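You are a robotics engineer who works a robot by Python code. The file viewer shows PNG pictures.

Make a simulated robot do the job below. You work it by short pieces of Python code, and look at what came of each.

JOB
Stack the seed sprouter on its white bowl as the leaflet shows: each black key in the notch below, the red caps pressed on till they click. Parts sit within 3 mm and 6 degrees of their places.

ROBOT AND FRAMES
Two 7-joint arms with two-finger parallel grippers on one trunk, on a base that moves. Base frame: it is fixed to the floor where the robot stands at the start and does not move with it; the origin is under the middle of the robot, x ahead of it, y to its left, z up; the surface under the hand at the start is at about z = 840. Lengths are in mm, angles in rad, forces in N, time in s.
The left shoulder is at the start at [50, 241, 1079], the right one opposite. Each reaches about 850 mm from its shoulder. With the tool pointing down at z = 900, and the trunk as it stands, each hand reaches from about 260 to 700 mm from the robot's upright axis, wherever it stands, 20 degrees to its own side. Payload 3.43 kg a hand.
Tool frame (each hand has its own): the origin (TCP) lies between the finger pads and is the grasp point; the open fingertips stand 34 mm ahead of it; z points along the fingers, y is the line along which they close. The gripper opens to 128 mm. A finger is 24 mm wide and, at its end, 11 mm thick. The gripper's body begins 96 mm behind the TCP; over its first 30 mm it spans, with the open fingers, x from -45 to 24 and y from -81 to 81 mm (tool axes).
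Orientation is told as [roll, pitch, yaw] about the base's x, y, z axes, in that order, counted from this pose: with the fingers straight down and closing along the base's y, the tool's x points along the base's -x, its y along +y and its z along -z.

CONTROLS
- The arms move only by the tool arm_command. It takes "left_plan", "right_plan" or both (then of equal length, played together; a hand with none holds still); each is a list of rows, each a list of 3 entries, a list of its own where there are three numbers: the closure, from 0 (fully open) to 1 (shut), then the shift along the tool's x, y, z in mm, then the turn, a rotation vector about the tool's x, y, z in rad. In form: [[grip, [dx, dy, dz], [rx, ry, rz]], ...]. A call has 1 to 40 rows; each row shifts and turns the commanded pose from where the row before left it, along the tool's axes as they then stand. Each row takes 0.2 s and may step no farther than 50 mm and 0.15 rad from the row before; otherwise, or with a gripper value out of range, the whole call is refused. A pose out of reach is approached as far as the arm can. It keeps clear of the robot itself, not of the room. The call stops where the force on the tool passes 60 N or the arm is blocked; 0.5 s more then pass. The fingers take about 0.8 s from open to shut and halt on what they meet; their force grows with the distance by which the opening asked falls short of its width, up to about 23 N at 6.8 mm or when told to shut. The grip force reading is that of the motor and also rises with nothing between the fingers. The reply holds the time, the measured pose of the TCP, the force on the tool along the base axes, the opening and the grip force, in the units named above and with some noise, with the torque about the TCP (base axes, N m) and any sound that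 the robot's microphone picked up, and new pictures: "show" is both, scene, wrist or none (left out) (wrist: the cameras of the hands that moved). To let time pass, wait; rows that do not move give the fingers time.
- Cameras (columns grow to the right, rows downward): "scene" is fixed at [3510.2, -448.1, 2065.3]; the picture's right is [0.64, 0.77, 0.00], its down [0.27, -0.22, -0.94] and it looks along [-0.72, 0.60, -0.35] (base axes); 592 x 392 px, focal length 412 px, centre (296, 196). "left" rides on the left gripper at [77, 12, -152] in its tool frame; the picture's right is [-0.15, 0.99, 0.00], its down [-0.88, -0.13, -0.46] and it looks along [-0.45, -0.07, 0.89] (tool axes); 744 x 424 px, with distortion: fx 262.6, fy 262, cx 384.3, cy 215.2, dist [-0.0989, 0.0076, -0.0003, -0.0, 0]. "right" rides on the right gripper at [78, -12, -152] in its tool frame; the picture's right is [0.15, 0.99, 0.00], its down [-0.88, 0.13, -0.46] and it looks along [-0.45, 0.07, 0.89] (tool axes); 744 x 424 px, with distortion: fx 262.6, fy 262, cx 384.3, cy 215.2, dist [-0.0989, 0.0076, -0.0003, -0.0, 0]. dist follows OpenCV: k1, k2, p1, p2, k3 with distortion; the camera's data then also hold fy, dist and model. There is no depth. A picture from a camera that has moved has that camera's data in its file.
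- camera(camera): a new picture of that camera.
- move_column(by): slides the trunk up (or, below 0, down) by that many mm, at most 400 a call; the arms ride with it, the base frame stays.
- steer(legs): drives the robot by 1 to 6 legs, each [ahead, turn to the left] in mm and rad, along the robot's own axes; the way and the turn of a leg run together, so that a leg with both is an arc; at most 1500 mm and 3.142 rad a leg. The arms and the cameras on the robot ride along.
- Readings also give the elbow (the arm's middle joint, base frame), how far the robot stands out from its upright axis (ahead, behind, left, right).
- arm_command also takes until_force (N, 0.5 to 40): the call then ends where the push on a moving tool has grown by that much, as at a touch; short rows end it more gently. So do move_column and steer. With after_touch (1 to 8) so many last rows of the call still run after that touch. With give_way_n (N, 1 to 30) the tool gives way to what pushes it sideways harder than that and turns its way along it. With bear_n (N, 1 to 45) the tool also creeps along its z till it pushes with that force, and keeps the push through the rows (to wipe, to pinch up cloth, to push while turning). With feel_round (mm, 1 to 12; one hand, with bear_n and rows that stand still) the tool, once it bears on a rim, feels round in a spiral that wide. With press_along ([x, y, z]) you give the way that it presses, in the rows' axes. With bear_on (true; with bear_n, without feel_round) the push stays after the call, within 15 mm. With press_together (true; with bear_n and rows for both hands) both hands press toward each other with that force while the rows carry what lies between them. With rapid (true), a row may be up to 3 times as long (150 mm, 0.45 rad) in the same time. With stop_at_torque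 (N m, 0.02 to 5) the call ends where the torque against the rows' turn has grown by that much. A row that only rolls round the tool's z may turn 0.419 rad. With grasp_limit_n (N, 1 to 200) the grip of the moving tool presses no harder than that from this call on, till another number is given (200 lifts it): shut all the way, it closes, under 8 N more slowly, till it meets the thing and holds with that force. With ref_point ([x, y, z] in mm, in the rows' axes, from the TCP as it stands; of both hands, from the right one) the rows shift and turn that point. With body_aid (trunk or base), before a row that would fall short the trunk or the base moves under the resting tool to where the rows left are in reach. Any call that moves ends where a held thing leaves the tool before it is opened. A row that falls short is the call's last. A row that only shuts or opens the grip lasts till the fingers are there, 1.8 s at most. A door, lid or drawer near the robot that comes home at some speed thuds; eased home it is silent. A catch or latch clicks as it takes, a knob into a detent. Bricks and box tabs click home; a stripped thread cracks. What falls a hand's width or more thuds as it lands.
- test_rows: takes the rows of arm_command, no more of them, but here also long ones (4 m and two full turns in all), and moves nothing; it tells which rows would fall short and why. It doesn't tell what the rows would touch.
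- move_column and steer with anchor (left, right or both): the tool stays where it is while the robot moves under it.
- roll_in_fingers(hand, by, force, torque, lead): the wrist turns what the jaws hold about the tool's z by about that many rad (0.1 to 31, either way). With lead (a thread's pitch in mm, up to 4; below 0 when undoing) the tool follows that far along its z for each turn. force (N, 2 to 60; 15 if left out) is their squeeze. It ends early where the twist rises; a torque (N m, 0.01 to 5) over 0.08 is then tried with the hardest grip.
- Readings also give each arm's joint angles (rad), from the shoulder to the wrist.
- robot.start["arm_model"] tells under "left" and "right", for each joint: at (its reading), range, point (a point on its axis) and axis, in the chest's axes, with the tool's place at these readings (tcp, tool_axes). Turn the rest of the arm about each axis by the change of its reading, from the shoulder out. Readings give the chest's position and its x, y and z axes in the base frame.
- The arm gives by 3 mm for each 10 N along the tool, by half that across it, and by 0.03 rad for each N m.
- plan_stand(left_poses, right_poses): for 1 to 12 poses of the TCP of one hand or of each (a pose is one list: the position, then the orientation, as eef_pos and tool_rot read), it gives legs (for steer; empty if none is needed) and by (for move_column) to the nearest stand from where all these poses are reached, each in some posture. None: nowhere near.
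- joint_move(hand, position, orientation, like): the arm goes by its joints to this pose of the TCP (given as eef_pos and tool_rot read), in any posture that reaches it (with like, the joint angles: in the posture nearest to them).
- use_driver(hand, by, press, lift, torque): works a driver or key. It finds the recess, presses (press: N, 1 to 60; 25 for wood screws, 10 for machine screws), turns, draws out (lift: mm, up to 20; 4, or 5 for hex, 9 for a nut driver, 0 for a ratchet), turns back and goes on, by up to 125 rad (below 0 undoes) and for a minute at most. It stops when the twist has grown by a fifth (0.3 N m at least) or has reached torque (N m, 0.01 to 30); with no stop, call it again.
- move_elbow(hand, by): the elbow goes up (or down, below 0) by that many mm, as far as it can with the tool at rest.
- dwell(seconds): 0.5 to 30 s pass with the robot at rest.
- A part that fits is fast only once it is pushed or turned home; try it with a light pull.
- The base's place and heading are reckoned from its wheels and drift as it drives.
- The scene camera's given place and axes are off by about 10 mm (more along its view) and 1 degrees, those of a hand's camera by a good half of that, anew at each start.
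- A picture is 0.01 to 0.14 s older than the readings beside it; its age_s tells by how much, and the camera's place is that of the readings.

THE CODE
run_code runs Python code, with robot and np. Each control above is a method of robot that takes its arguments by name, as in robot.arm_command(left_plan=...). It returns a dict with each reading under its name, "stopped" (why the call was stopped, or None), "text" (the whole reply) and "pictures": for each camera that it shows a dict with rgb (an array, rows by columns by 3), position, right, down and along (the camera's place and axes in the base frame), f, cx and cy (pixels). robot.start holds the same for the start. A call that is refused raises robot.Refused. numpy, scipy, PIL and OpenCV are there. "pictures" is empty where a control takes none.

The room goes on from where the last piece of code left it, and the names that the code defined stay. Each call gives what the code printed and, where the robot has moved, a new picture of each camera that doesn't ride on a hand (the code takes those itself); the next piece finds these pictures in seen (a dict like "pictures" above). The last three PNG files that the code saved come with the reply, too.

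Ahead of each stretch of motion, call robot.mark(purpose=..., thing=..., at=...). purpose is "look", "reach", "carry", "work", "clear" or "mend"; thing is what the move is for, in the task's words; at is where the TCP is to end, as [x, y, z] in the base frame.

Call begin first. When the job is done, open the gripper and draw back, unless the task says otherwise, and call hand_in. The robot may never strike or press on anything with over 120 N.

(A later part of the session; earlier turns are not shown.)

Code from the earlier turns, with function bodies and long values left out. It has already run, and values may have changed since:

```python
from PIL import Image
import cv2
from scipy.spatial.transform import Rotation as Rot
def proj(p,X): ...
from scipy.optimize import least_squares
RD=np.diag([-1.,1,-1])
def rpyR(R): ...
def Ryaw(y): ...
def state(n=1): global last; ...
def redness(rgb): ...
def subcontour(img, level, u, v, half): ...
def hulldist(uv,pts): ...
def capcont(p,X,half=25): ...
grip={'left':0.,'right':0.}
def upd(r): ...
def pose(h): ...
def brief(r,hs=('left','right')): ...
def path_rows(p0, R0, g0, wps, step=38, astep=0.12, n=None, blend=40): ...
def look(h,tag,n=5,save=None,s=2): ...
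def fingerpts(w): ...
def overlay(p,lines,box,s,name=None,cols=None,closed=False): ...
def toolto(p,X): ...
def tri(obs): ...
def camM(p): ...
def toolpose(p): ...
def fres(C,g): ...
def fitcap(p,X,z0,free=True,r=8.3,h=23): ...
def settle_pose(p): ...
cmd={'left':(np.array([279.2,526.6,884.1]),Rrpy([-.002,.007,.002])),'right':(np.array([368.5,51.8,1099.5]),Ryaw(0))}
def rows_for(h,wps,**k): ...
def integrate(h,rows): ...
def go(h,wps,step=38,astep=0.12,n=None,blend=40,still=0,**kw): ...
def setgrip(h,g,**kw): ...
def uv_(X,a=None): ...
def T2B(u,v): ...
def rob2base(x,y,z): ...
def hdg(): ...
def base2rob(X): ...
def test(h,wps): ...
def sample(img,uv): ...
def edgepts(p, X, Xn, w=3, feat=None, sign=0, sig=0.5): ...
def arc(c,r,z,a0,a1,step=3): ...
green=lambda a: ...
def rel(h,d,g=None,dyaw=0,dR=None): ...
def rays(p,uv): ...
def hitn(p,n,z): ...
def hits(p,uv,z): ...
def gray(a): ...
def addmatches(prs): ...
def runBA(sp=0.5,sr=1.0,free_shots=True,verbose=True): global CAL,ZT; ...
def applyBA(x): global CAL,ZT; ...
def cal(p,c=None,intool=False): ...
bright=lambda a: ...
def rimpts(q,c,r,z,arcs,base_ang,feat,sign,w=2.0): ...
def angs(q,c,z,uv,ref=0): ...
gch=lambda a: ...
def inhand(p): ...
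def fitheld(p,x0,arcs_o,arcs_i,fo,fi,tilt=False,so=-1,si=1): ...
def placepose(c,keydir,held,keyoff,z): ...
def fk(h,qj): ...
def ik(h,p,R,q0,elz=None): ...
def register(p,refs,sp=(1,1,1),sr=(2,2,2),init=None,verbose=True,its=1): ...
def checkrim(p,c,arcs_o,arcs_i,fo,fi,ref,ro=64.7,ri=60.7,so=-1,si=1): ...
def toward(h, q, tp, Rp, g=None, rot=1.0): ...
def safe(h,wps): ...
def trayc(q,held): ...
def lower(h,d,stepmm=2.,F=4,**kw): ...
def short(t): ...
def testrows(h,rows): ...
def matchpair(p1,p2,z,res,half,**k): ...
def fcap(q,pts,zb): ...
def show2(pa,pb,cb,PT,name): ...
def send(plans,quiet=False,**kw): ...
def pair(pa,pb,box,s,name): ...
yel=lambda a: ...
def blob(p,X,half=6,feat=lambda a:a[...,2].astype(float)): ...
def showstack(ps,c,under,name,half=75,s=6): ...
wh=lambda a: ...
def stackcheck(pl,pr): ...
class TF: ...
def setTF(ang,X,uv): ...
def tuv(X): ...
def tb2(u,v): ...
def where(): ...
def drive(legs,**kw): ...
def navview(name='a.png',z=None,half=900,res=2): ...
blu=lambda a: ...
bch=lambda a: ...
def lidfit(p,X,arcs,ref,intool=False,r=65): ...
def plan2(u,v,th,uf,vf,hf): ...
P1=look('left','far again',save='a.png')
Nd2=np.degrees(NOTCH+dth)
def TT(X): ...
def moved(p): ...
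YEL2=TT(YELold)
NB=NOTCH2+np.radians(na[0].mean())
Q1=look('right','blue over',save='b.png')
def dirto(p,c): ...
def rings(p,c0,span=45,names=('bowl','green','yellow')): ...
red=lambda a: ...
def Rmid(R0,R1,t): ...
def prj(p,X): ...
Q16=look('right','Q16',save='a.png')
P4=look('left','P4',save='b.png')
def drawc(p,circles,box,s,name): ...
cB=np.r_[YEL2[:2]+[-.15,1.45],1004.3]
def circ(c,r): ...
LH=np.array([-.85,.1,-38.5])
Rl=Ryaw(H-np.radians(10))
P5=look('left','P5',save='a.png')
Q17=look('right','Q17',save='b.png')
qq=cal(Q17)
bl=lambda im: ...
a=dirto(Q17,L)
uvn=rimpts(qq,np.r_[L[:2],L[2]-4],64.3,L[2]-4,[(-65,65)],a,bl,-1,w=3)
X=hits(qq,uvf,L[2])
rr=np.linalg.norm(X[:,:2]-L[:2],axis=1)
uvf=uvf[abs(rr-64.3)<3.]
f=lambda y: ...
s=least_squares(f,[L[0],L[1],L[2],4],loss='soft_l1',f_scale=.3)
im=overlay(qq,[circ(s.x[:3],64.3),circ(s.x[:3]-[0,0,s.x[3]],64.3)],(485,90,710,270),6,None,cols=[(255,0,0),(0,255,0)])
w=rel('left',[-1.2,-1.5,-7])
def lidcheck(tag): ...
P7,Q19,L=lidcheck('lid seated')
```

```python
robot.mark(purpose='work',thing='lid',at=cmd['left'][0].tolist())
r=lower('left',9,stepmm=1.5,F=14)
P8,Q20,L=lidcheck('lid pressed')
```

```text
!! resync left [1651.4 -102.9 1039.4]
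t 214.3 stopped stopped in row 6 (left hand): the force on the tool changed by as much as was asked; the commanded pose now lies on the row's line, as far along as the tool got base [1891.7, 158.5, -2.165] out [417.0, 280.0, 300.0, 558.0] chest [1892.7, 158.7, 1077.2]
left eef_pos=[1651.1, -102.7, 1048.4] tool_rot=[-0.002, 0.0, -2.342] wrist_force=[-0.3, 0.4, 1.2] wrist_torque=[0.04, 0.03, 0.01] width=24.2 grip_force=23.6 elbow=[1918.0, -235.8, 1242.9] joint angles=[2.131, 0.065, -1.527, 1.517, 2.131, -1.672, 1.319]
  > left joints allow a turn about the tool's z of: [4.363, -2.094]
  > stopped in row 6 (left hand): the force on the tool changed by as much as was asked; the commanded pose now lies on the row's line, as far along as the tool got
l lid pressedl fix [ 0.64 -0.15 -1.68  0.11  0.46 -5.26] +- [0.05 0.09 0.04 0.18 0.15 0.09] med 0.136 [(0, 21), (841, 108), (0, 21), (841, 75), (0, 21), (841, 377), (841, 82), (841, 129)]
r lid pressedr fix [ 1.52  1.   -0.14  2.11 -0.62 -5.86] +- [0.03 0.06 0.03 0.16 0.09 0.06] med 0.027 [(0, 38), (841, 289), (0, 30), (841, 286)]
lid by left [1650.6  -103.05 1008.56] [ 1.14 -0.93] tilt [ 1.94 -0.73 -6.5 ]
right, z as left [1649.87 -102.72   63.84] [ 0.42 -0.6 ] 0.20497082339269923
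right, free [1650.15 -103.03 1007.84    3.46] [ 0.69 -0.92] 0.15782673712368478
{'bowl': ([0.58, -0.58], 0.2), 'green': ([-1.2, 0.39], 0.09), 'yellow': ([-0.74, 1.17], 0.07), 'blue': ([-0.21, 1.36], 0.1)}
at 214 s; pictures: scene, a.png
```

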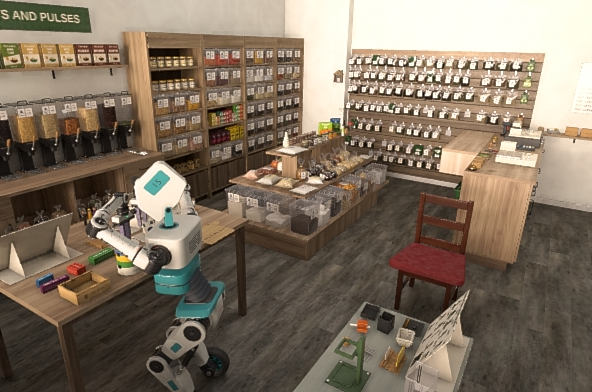

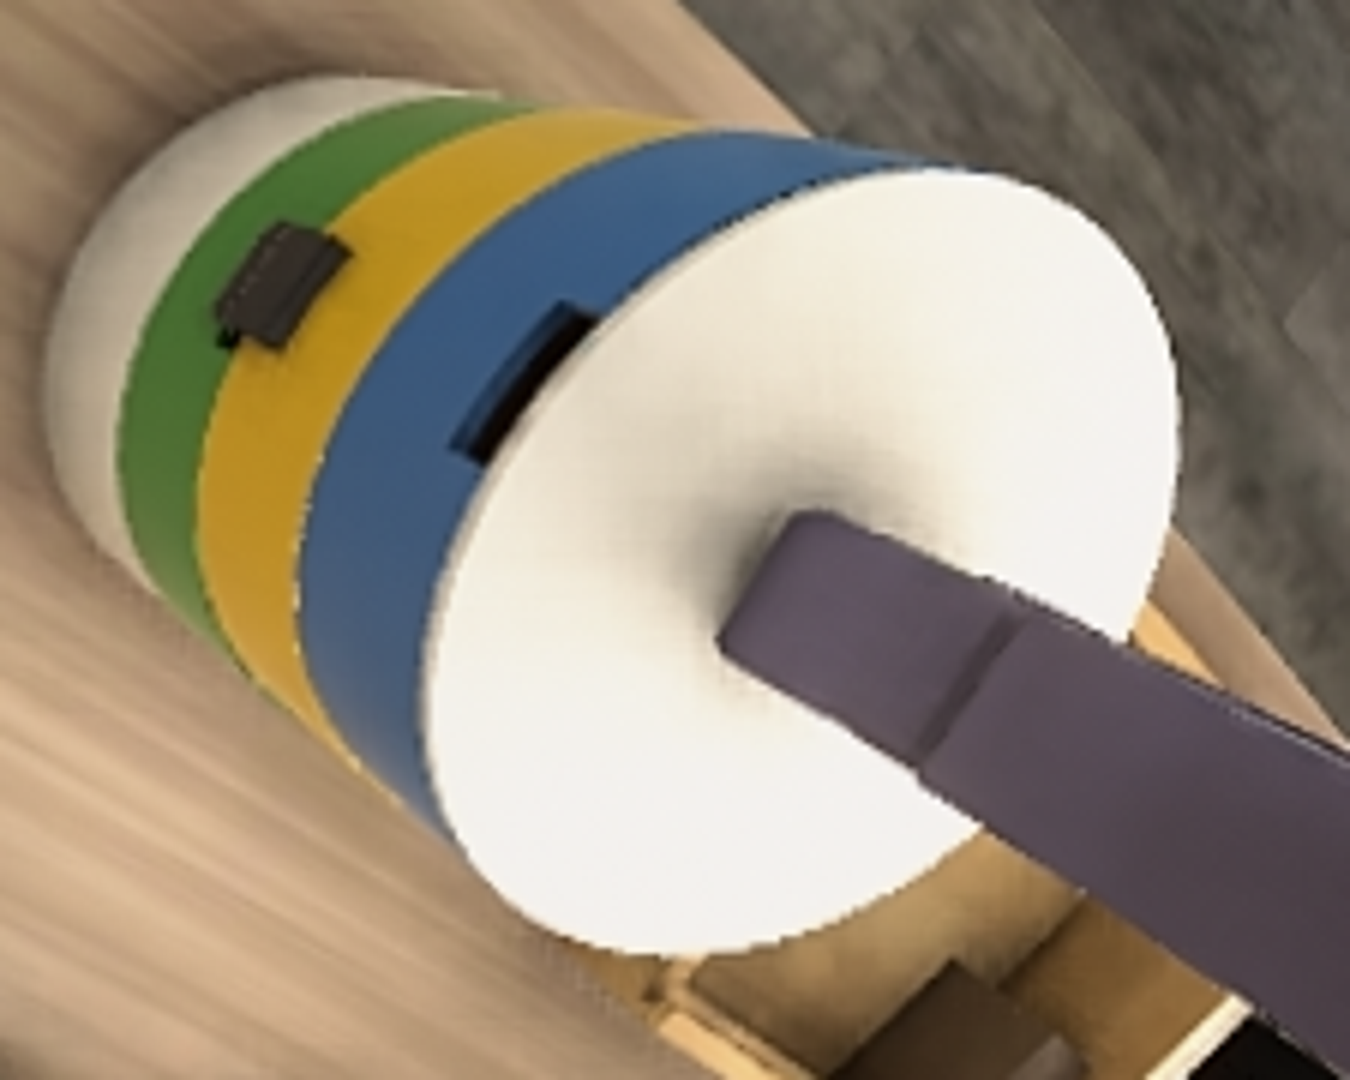

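```python
w1=rel('left',[0,0,72],g=.6)
w2=(rob2base(385,190,1105),cmd['left'][1],.6)
g0=grip['left']; grip['left']=.6
rows=[[.6,[0,0,0],[0,0,0]]]+rows_for('left',[w1,w2],step=36,blend=25)
grip['left']=g0
t=testrows('left',rows); print(t)
P=cmd['left'][0].copy(); R=cmd['left'][1].copy()
for g,d,tt in rows:
    P=P+R@np.array(d); print(round(g,2),base2rob(P))
assert 'every row is in reach' in t
robot.mark(purpose='clear',thing='lid',at=np.array(w2[0]).tolist())
r=send({'left':rows})
P9=look('left','P9',save='a.png'); Q21=look('right','Q21',save='b.png')
```

```text
every row is in reach
0.6 [ 351.98  -53.02 1048.4 ]
0.6 [ 351.98  -53.02 1060.49]
0.6 [ 351.98  -53.02 1086.39]
0.6 [ 352.9   -46.27 1113.68]
0.6 [ 356.69  -18.34 1118.2 ]
0.6 [ 361.33   15.81 1116.04]
0.6 [ 365.97   49.97 1113.87]
0.6 [ 370.61   84.12 1111.71]
0.6 [ 375.25  118.27 1109.55]
0.6 [ 379.9   152.43 1107.38]
0.6 [ 383.38  178.05 1105.76]
0.6 [ 385.  190. 1105.]
t 217.6 stopped None base [1891.7, 158.5, -2.165] out [433.0, 280.0, 494.0, 558.0] chest [1892.5, 158.7, 1077.5]
left eef_pos=[1831.7, -267.4, 1104.2] tool_rot=[-0.003, 0.004, -2.343] wrist_force=[0.2, -0.4, -0.3] wrist_torque=[0.02, 0.0, 0.01] width=51.2 grip_force=0.1 elbow=[2118.4, -276.6, 1244.8] joint angles=[2.321, 0.714, -1.689, 1.714, 2.197, -1.855, 0.883]
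  > left joints allow a turn about the tool's z of: [3.84, -2.443]
at 218 s; pictures: scene, a.png, b.png
```

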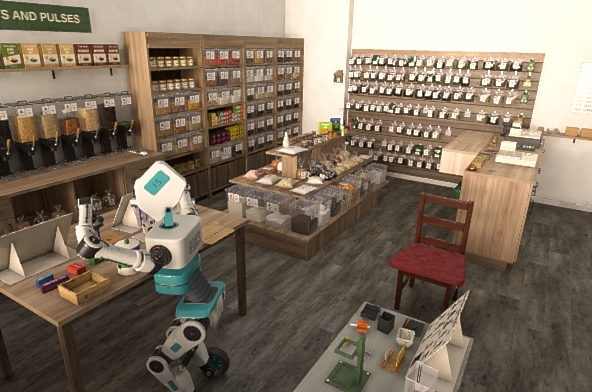

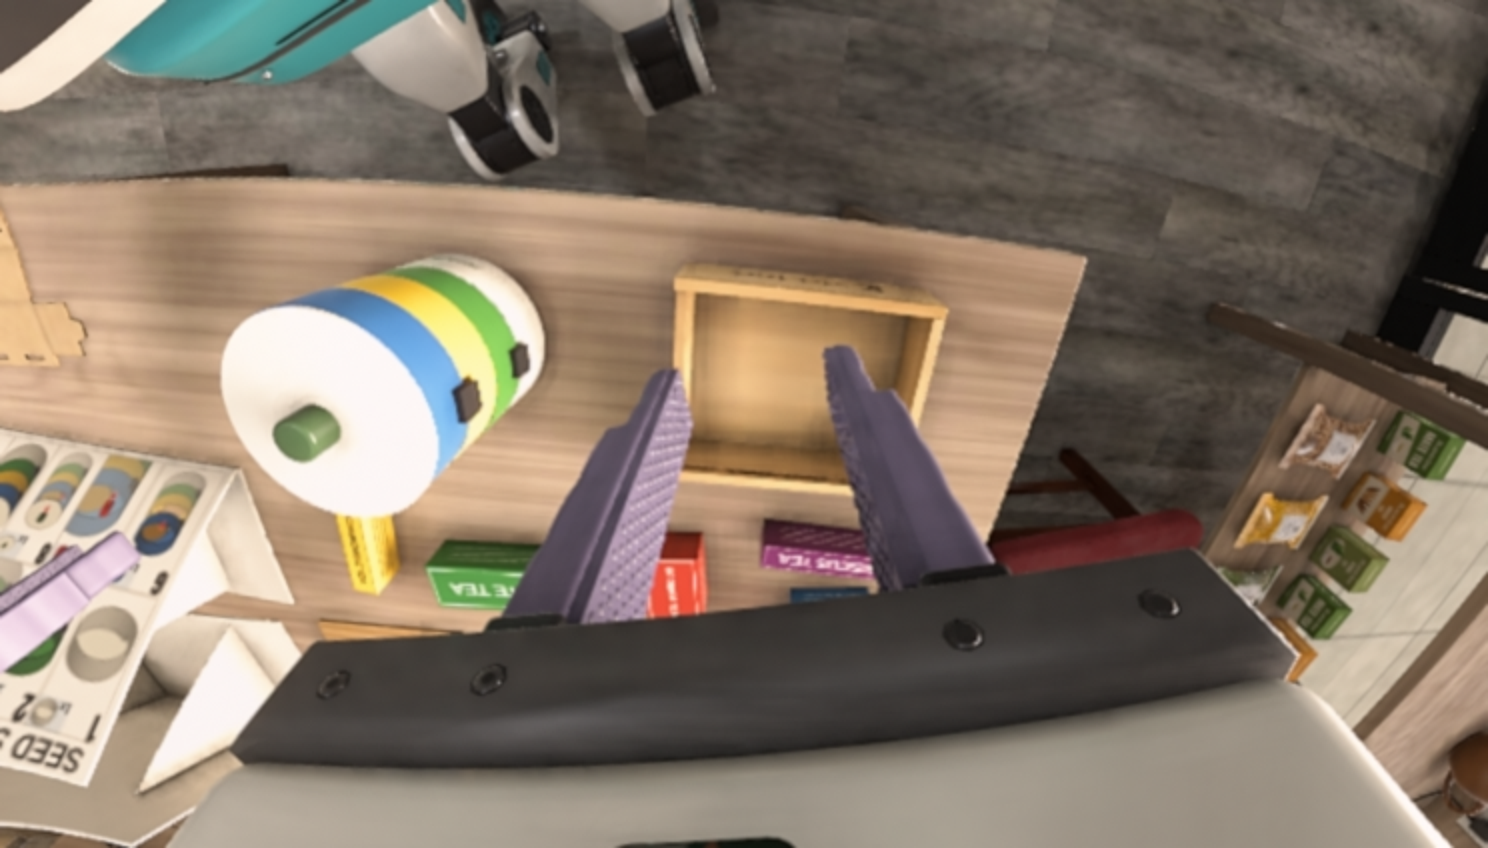

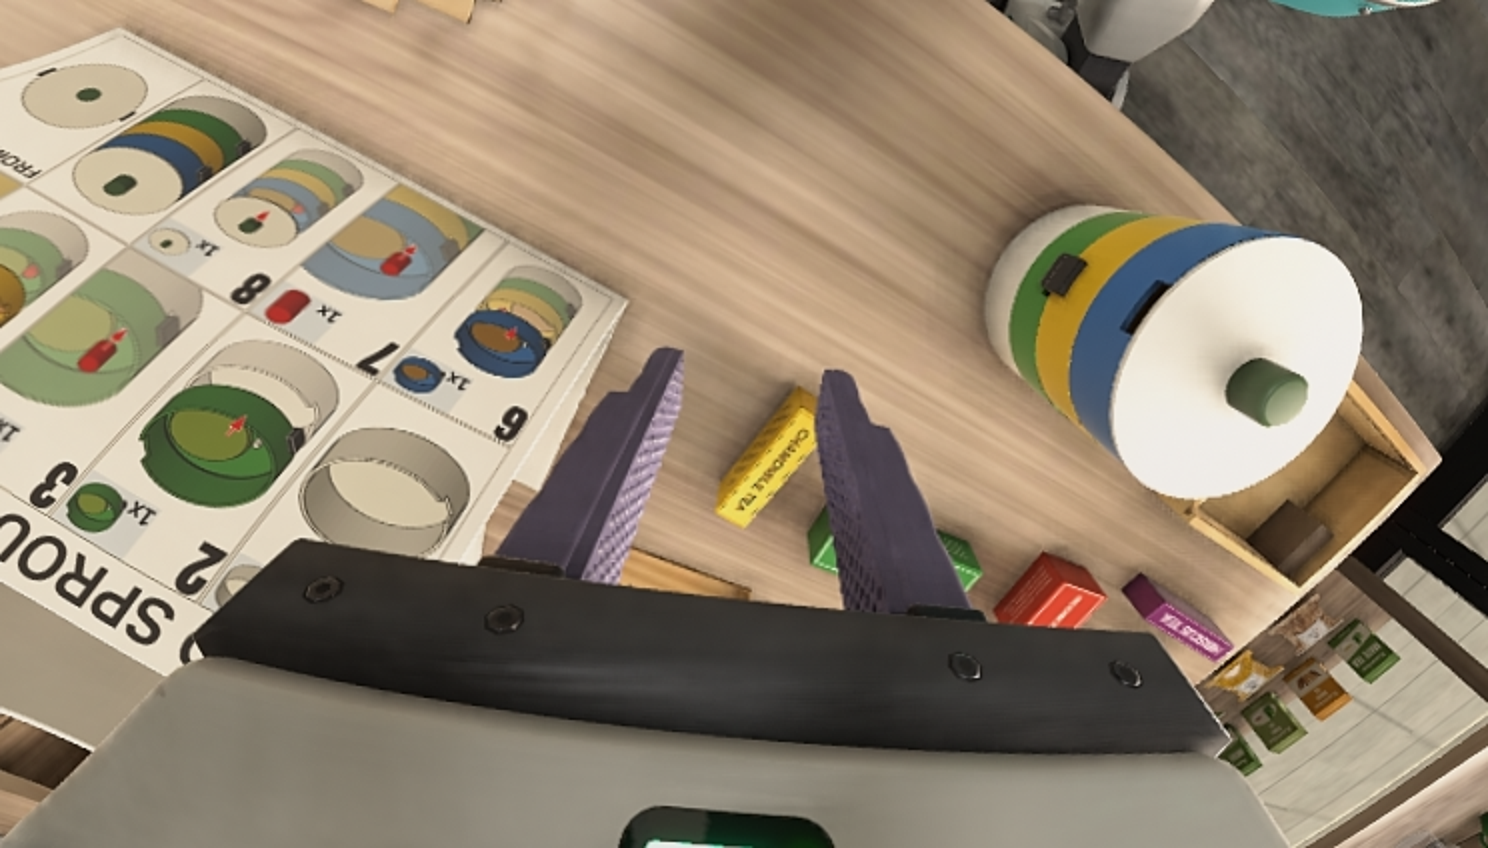

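```python
register(P9,[P1,P4,P5,Q1,Q16],init=P4['fix'],its=2); register(Q21,[Q16,Q17],init=Q17['fix'],sp=(.5,.5,.5),sr=(1,1,1))
for p in (P9,Q21): print(rings(p,YEL2,45,names=('bowl','green','yellow','blue')))
qa,qb=cal(P9),cal(Q21); L0=np.r_[YEL2[:2],1008.3]; ob=[]
for p,q in ((P9,qa),(Q21,qb)):
    a=dirto(p,L0); uv=rimpts(q,L0,64.3,L0[2],[(100,260)],a,bl,-1,w=2.5); X=hits(q,uv,L0[2]); uv=uv[abs(np.linalg.norm(X[:,:2]-L0[:2],axis=1)-64.3)<3]; ob.append((q,uv))
s=least_squares(lambda y:np.concatenate([np.linalg.norm(hits(q,uv,y[2])[:,:2]-y[:2],axis=1)-y[3] for q,uv in ob]),[*L0,64.3],loss='soft_l1',f_scale=.3); print('lid',s.x-[*L0,0],np.median(abs(s.fun)))
from scipy.ndimage import map_coordinates
def unroll(q,a0,r=68):
    A=np.radians(np.arange(-40,40,.1))+a0; Z=np.arange(1012,840,-.2)
    AA,ZZ=np.meshgrid(A,Z); X=np.c_[YEL2[0]+r*np.cos(AA.ravel()),YEL2[1]+r*np.sin(AA.ravel()),ZZ.ravel()]
    uv=proj(q,X); im=sample(q['rgb'].astype(float),uv).reshape(*AA.shape,3).clip(0,255).astype('uint8').copy()
    for d in range(-30,31,6): cv2.line(im,(400+d*10,0),(400+d*10,im.shape[0] if d==0 else 30),(255,0,0),1)
    return im
print(NB,Nd2)
an=NB if np.isscalar(NB) else np.arctan2(NB[1],NB[0])
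Image.fromarray(np.hstack([unroll(qa,an),unroll(qb,an+np.pi)])).save('a.png')
```

```text
l P9 fix [-3.24 -0.63 -2.29  2.78  1.   -7.09] +- [0.07 0.1  0.05 0.14 0.11 0.07] med 0.085 [(0, 80), (841, 134), (0, 80), (841, 117), (0, 25), (841, 170), (841, 58), (841, 72)]
r Q21 fix [ 1.54  0.91 -0.06  2.01 -0.5  -5.78] +- [0.03 0.06 0.03 0.16 0.09 0.06] med 0.025 [(0, 38), (841, 290), (0, 30), (841, 285)]
{'bowl': ([-0.38, -0.48], 0.15), 'green': ([-1.21, -0.19], 0.33), 'yellow': ([0.11, 0.2], 0.23), 'blue': ([-0.24, 1.55], 0.19)}
{'bowl': ([0.78, -0.39], 0.19), 'green': ([-1.18, 0.44], 0.08), 'yellow': ([-0.74, 1.21], 0.09), 'blue': ([-0.28, 1.4], 0.05)}
lid [-0.04  0.32 -0.77 64.69] 0.12961137334019668
-0.9931547337219113 -56.9648425193377
at 218 s; pictures: a.png
```

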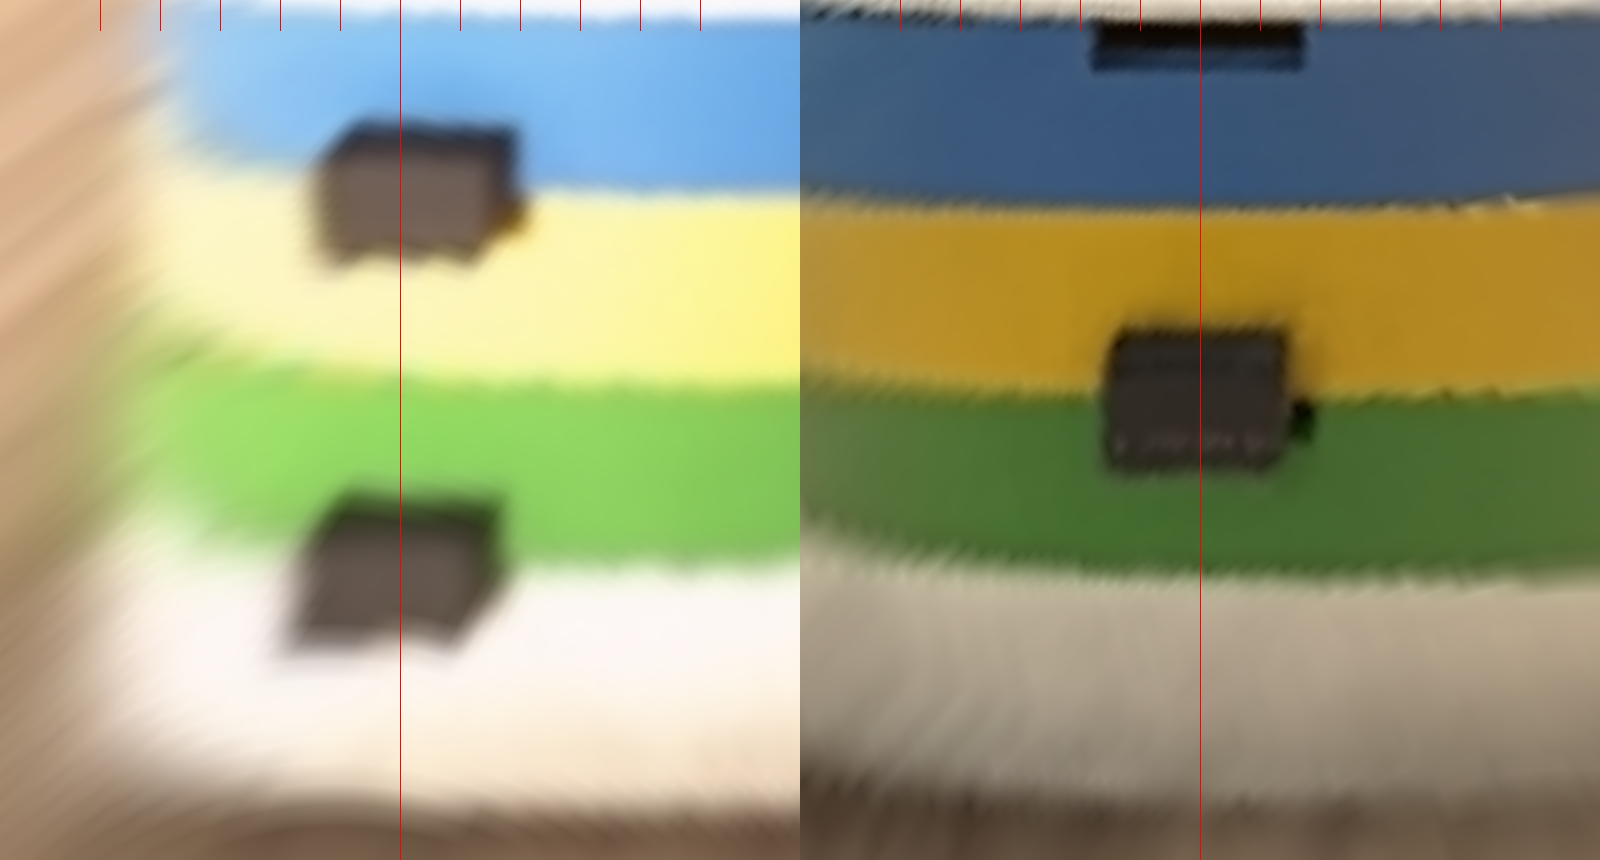

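Request:
hand_in()

```text
Handed in.
```

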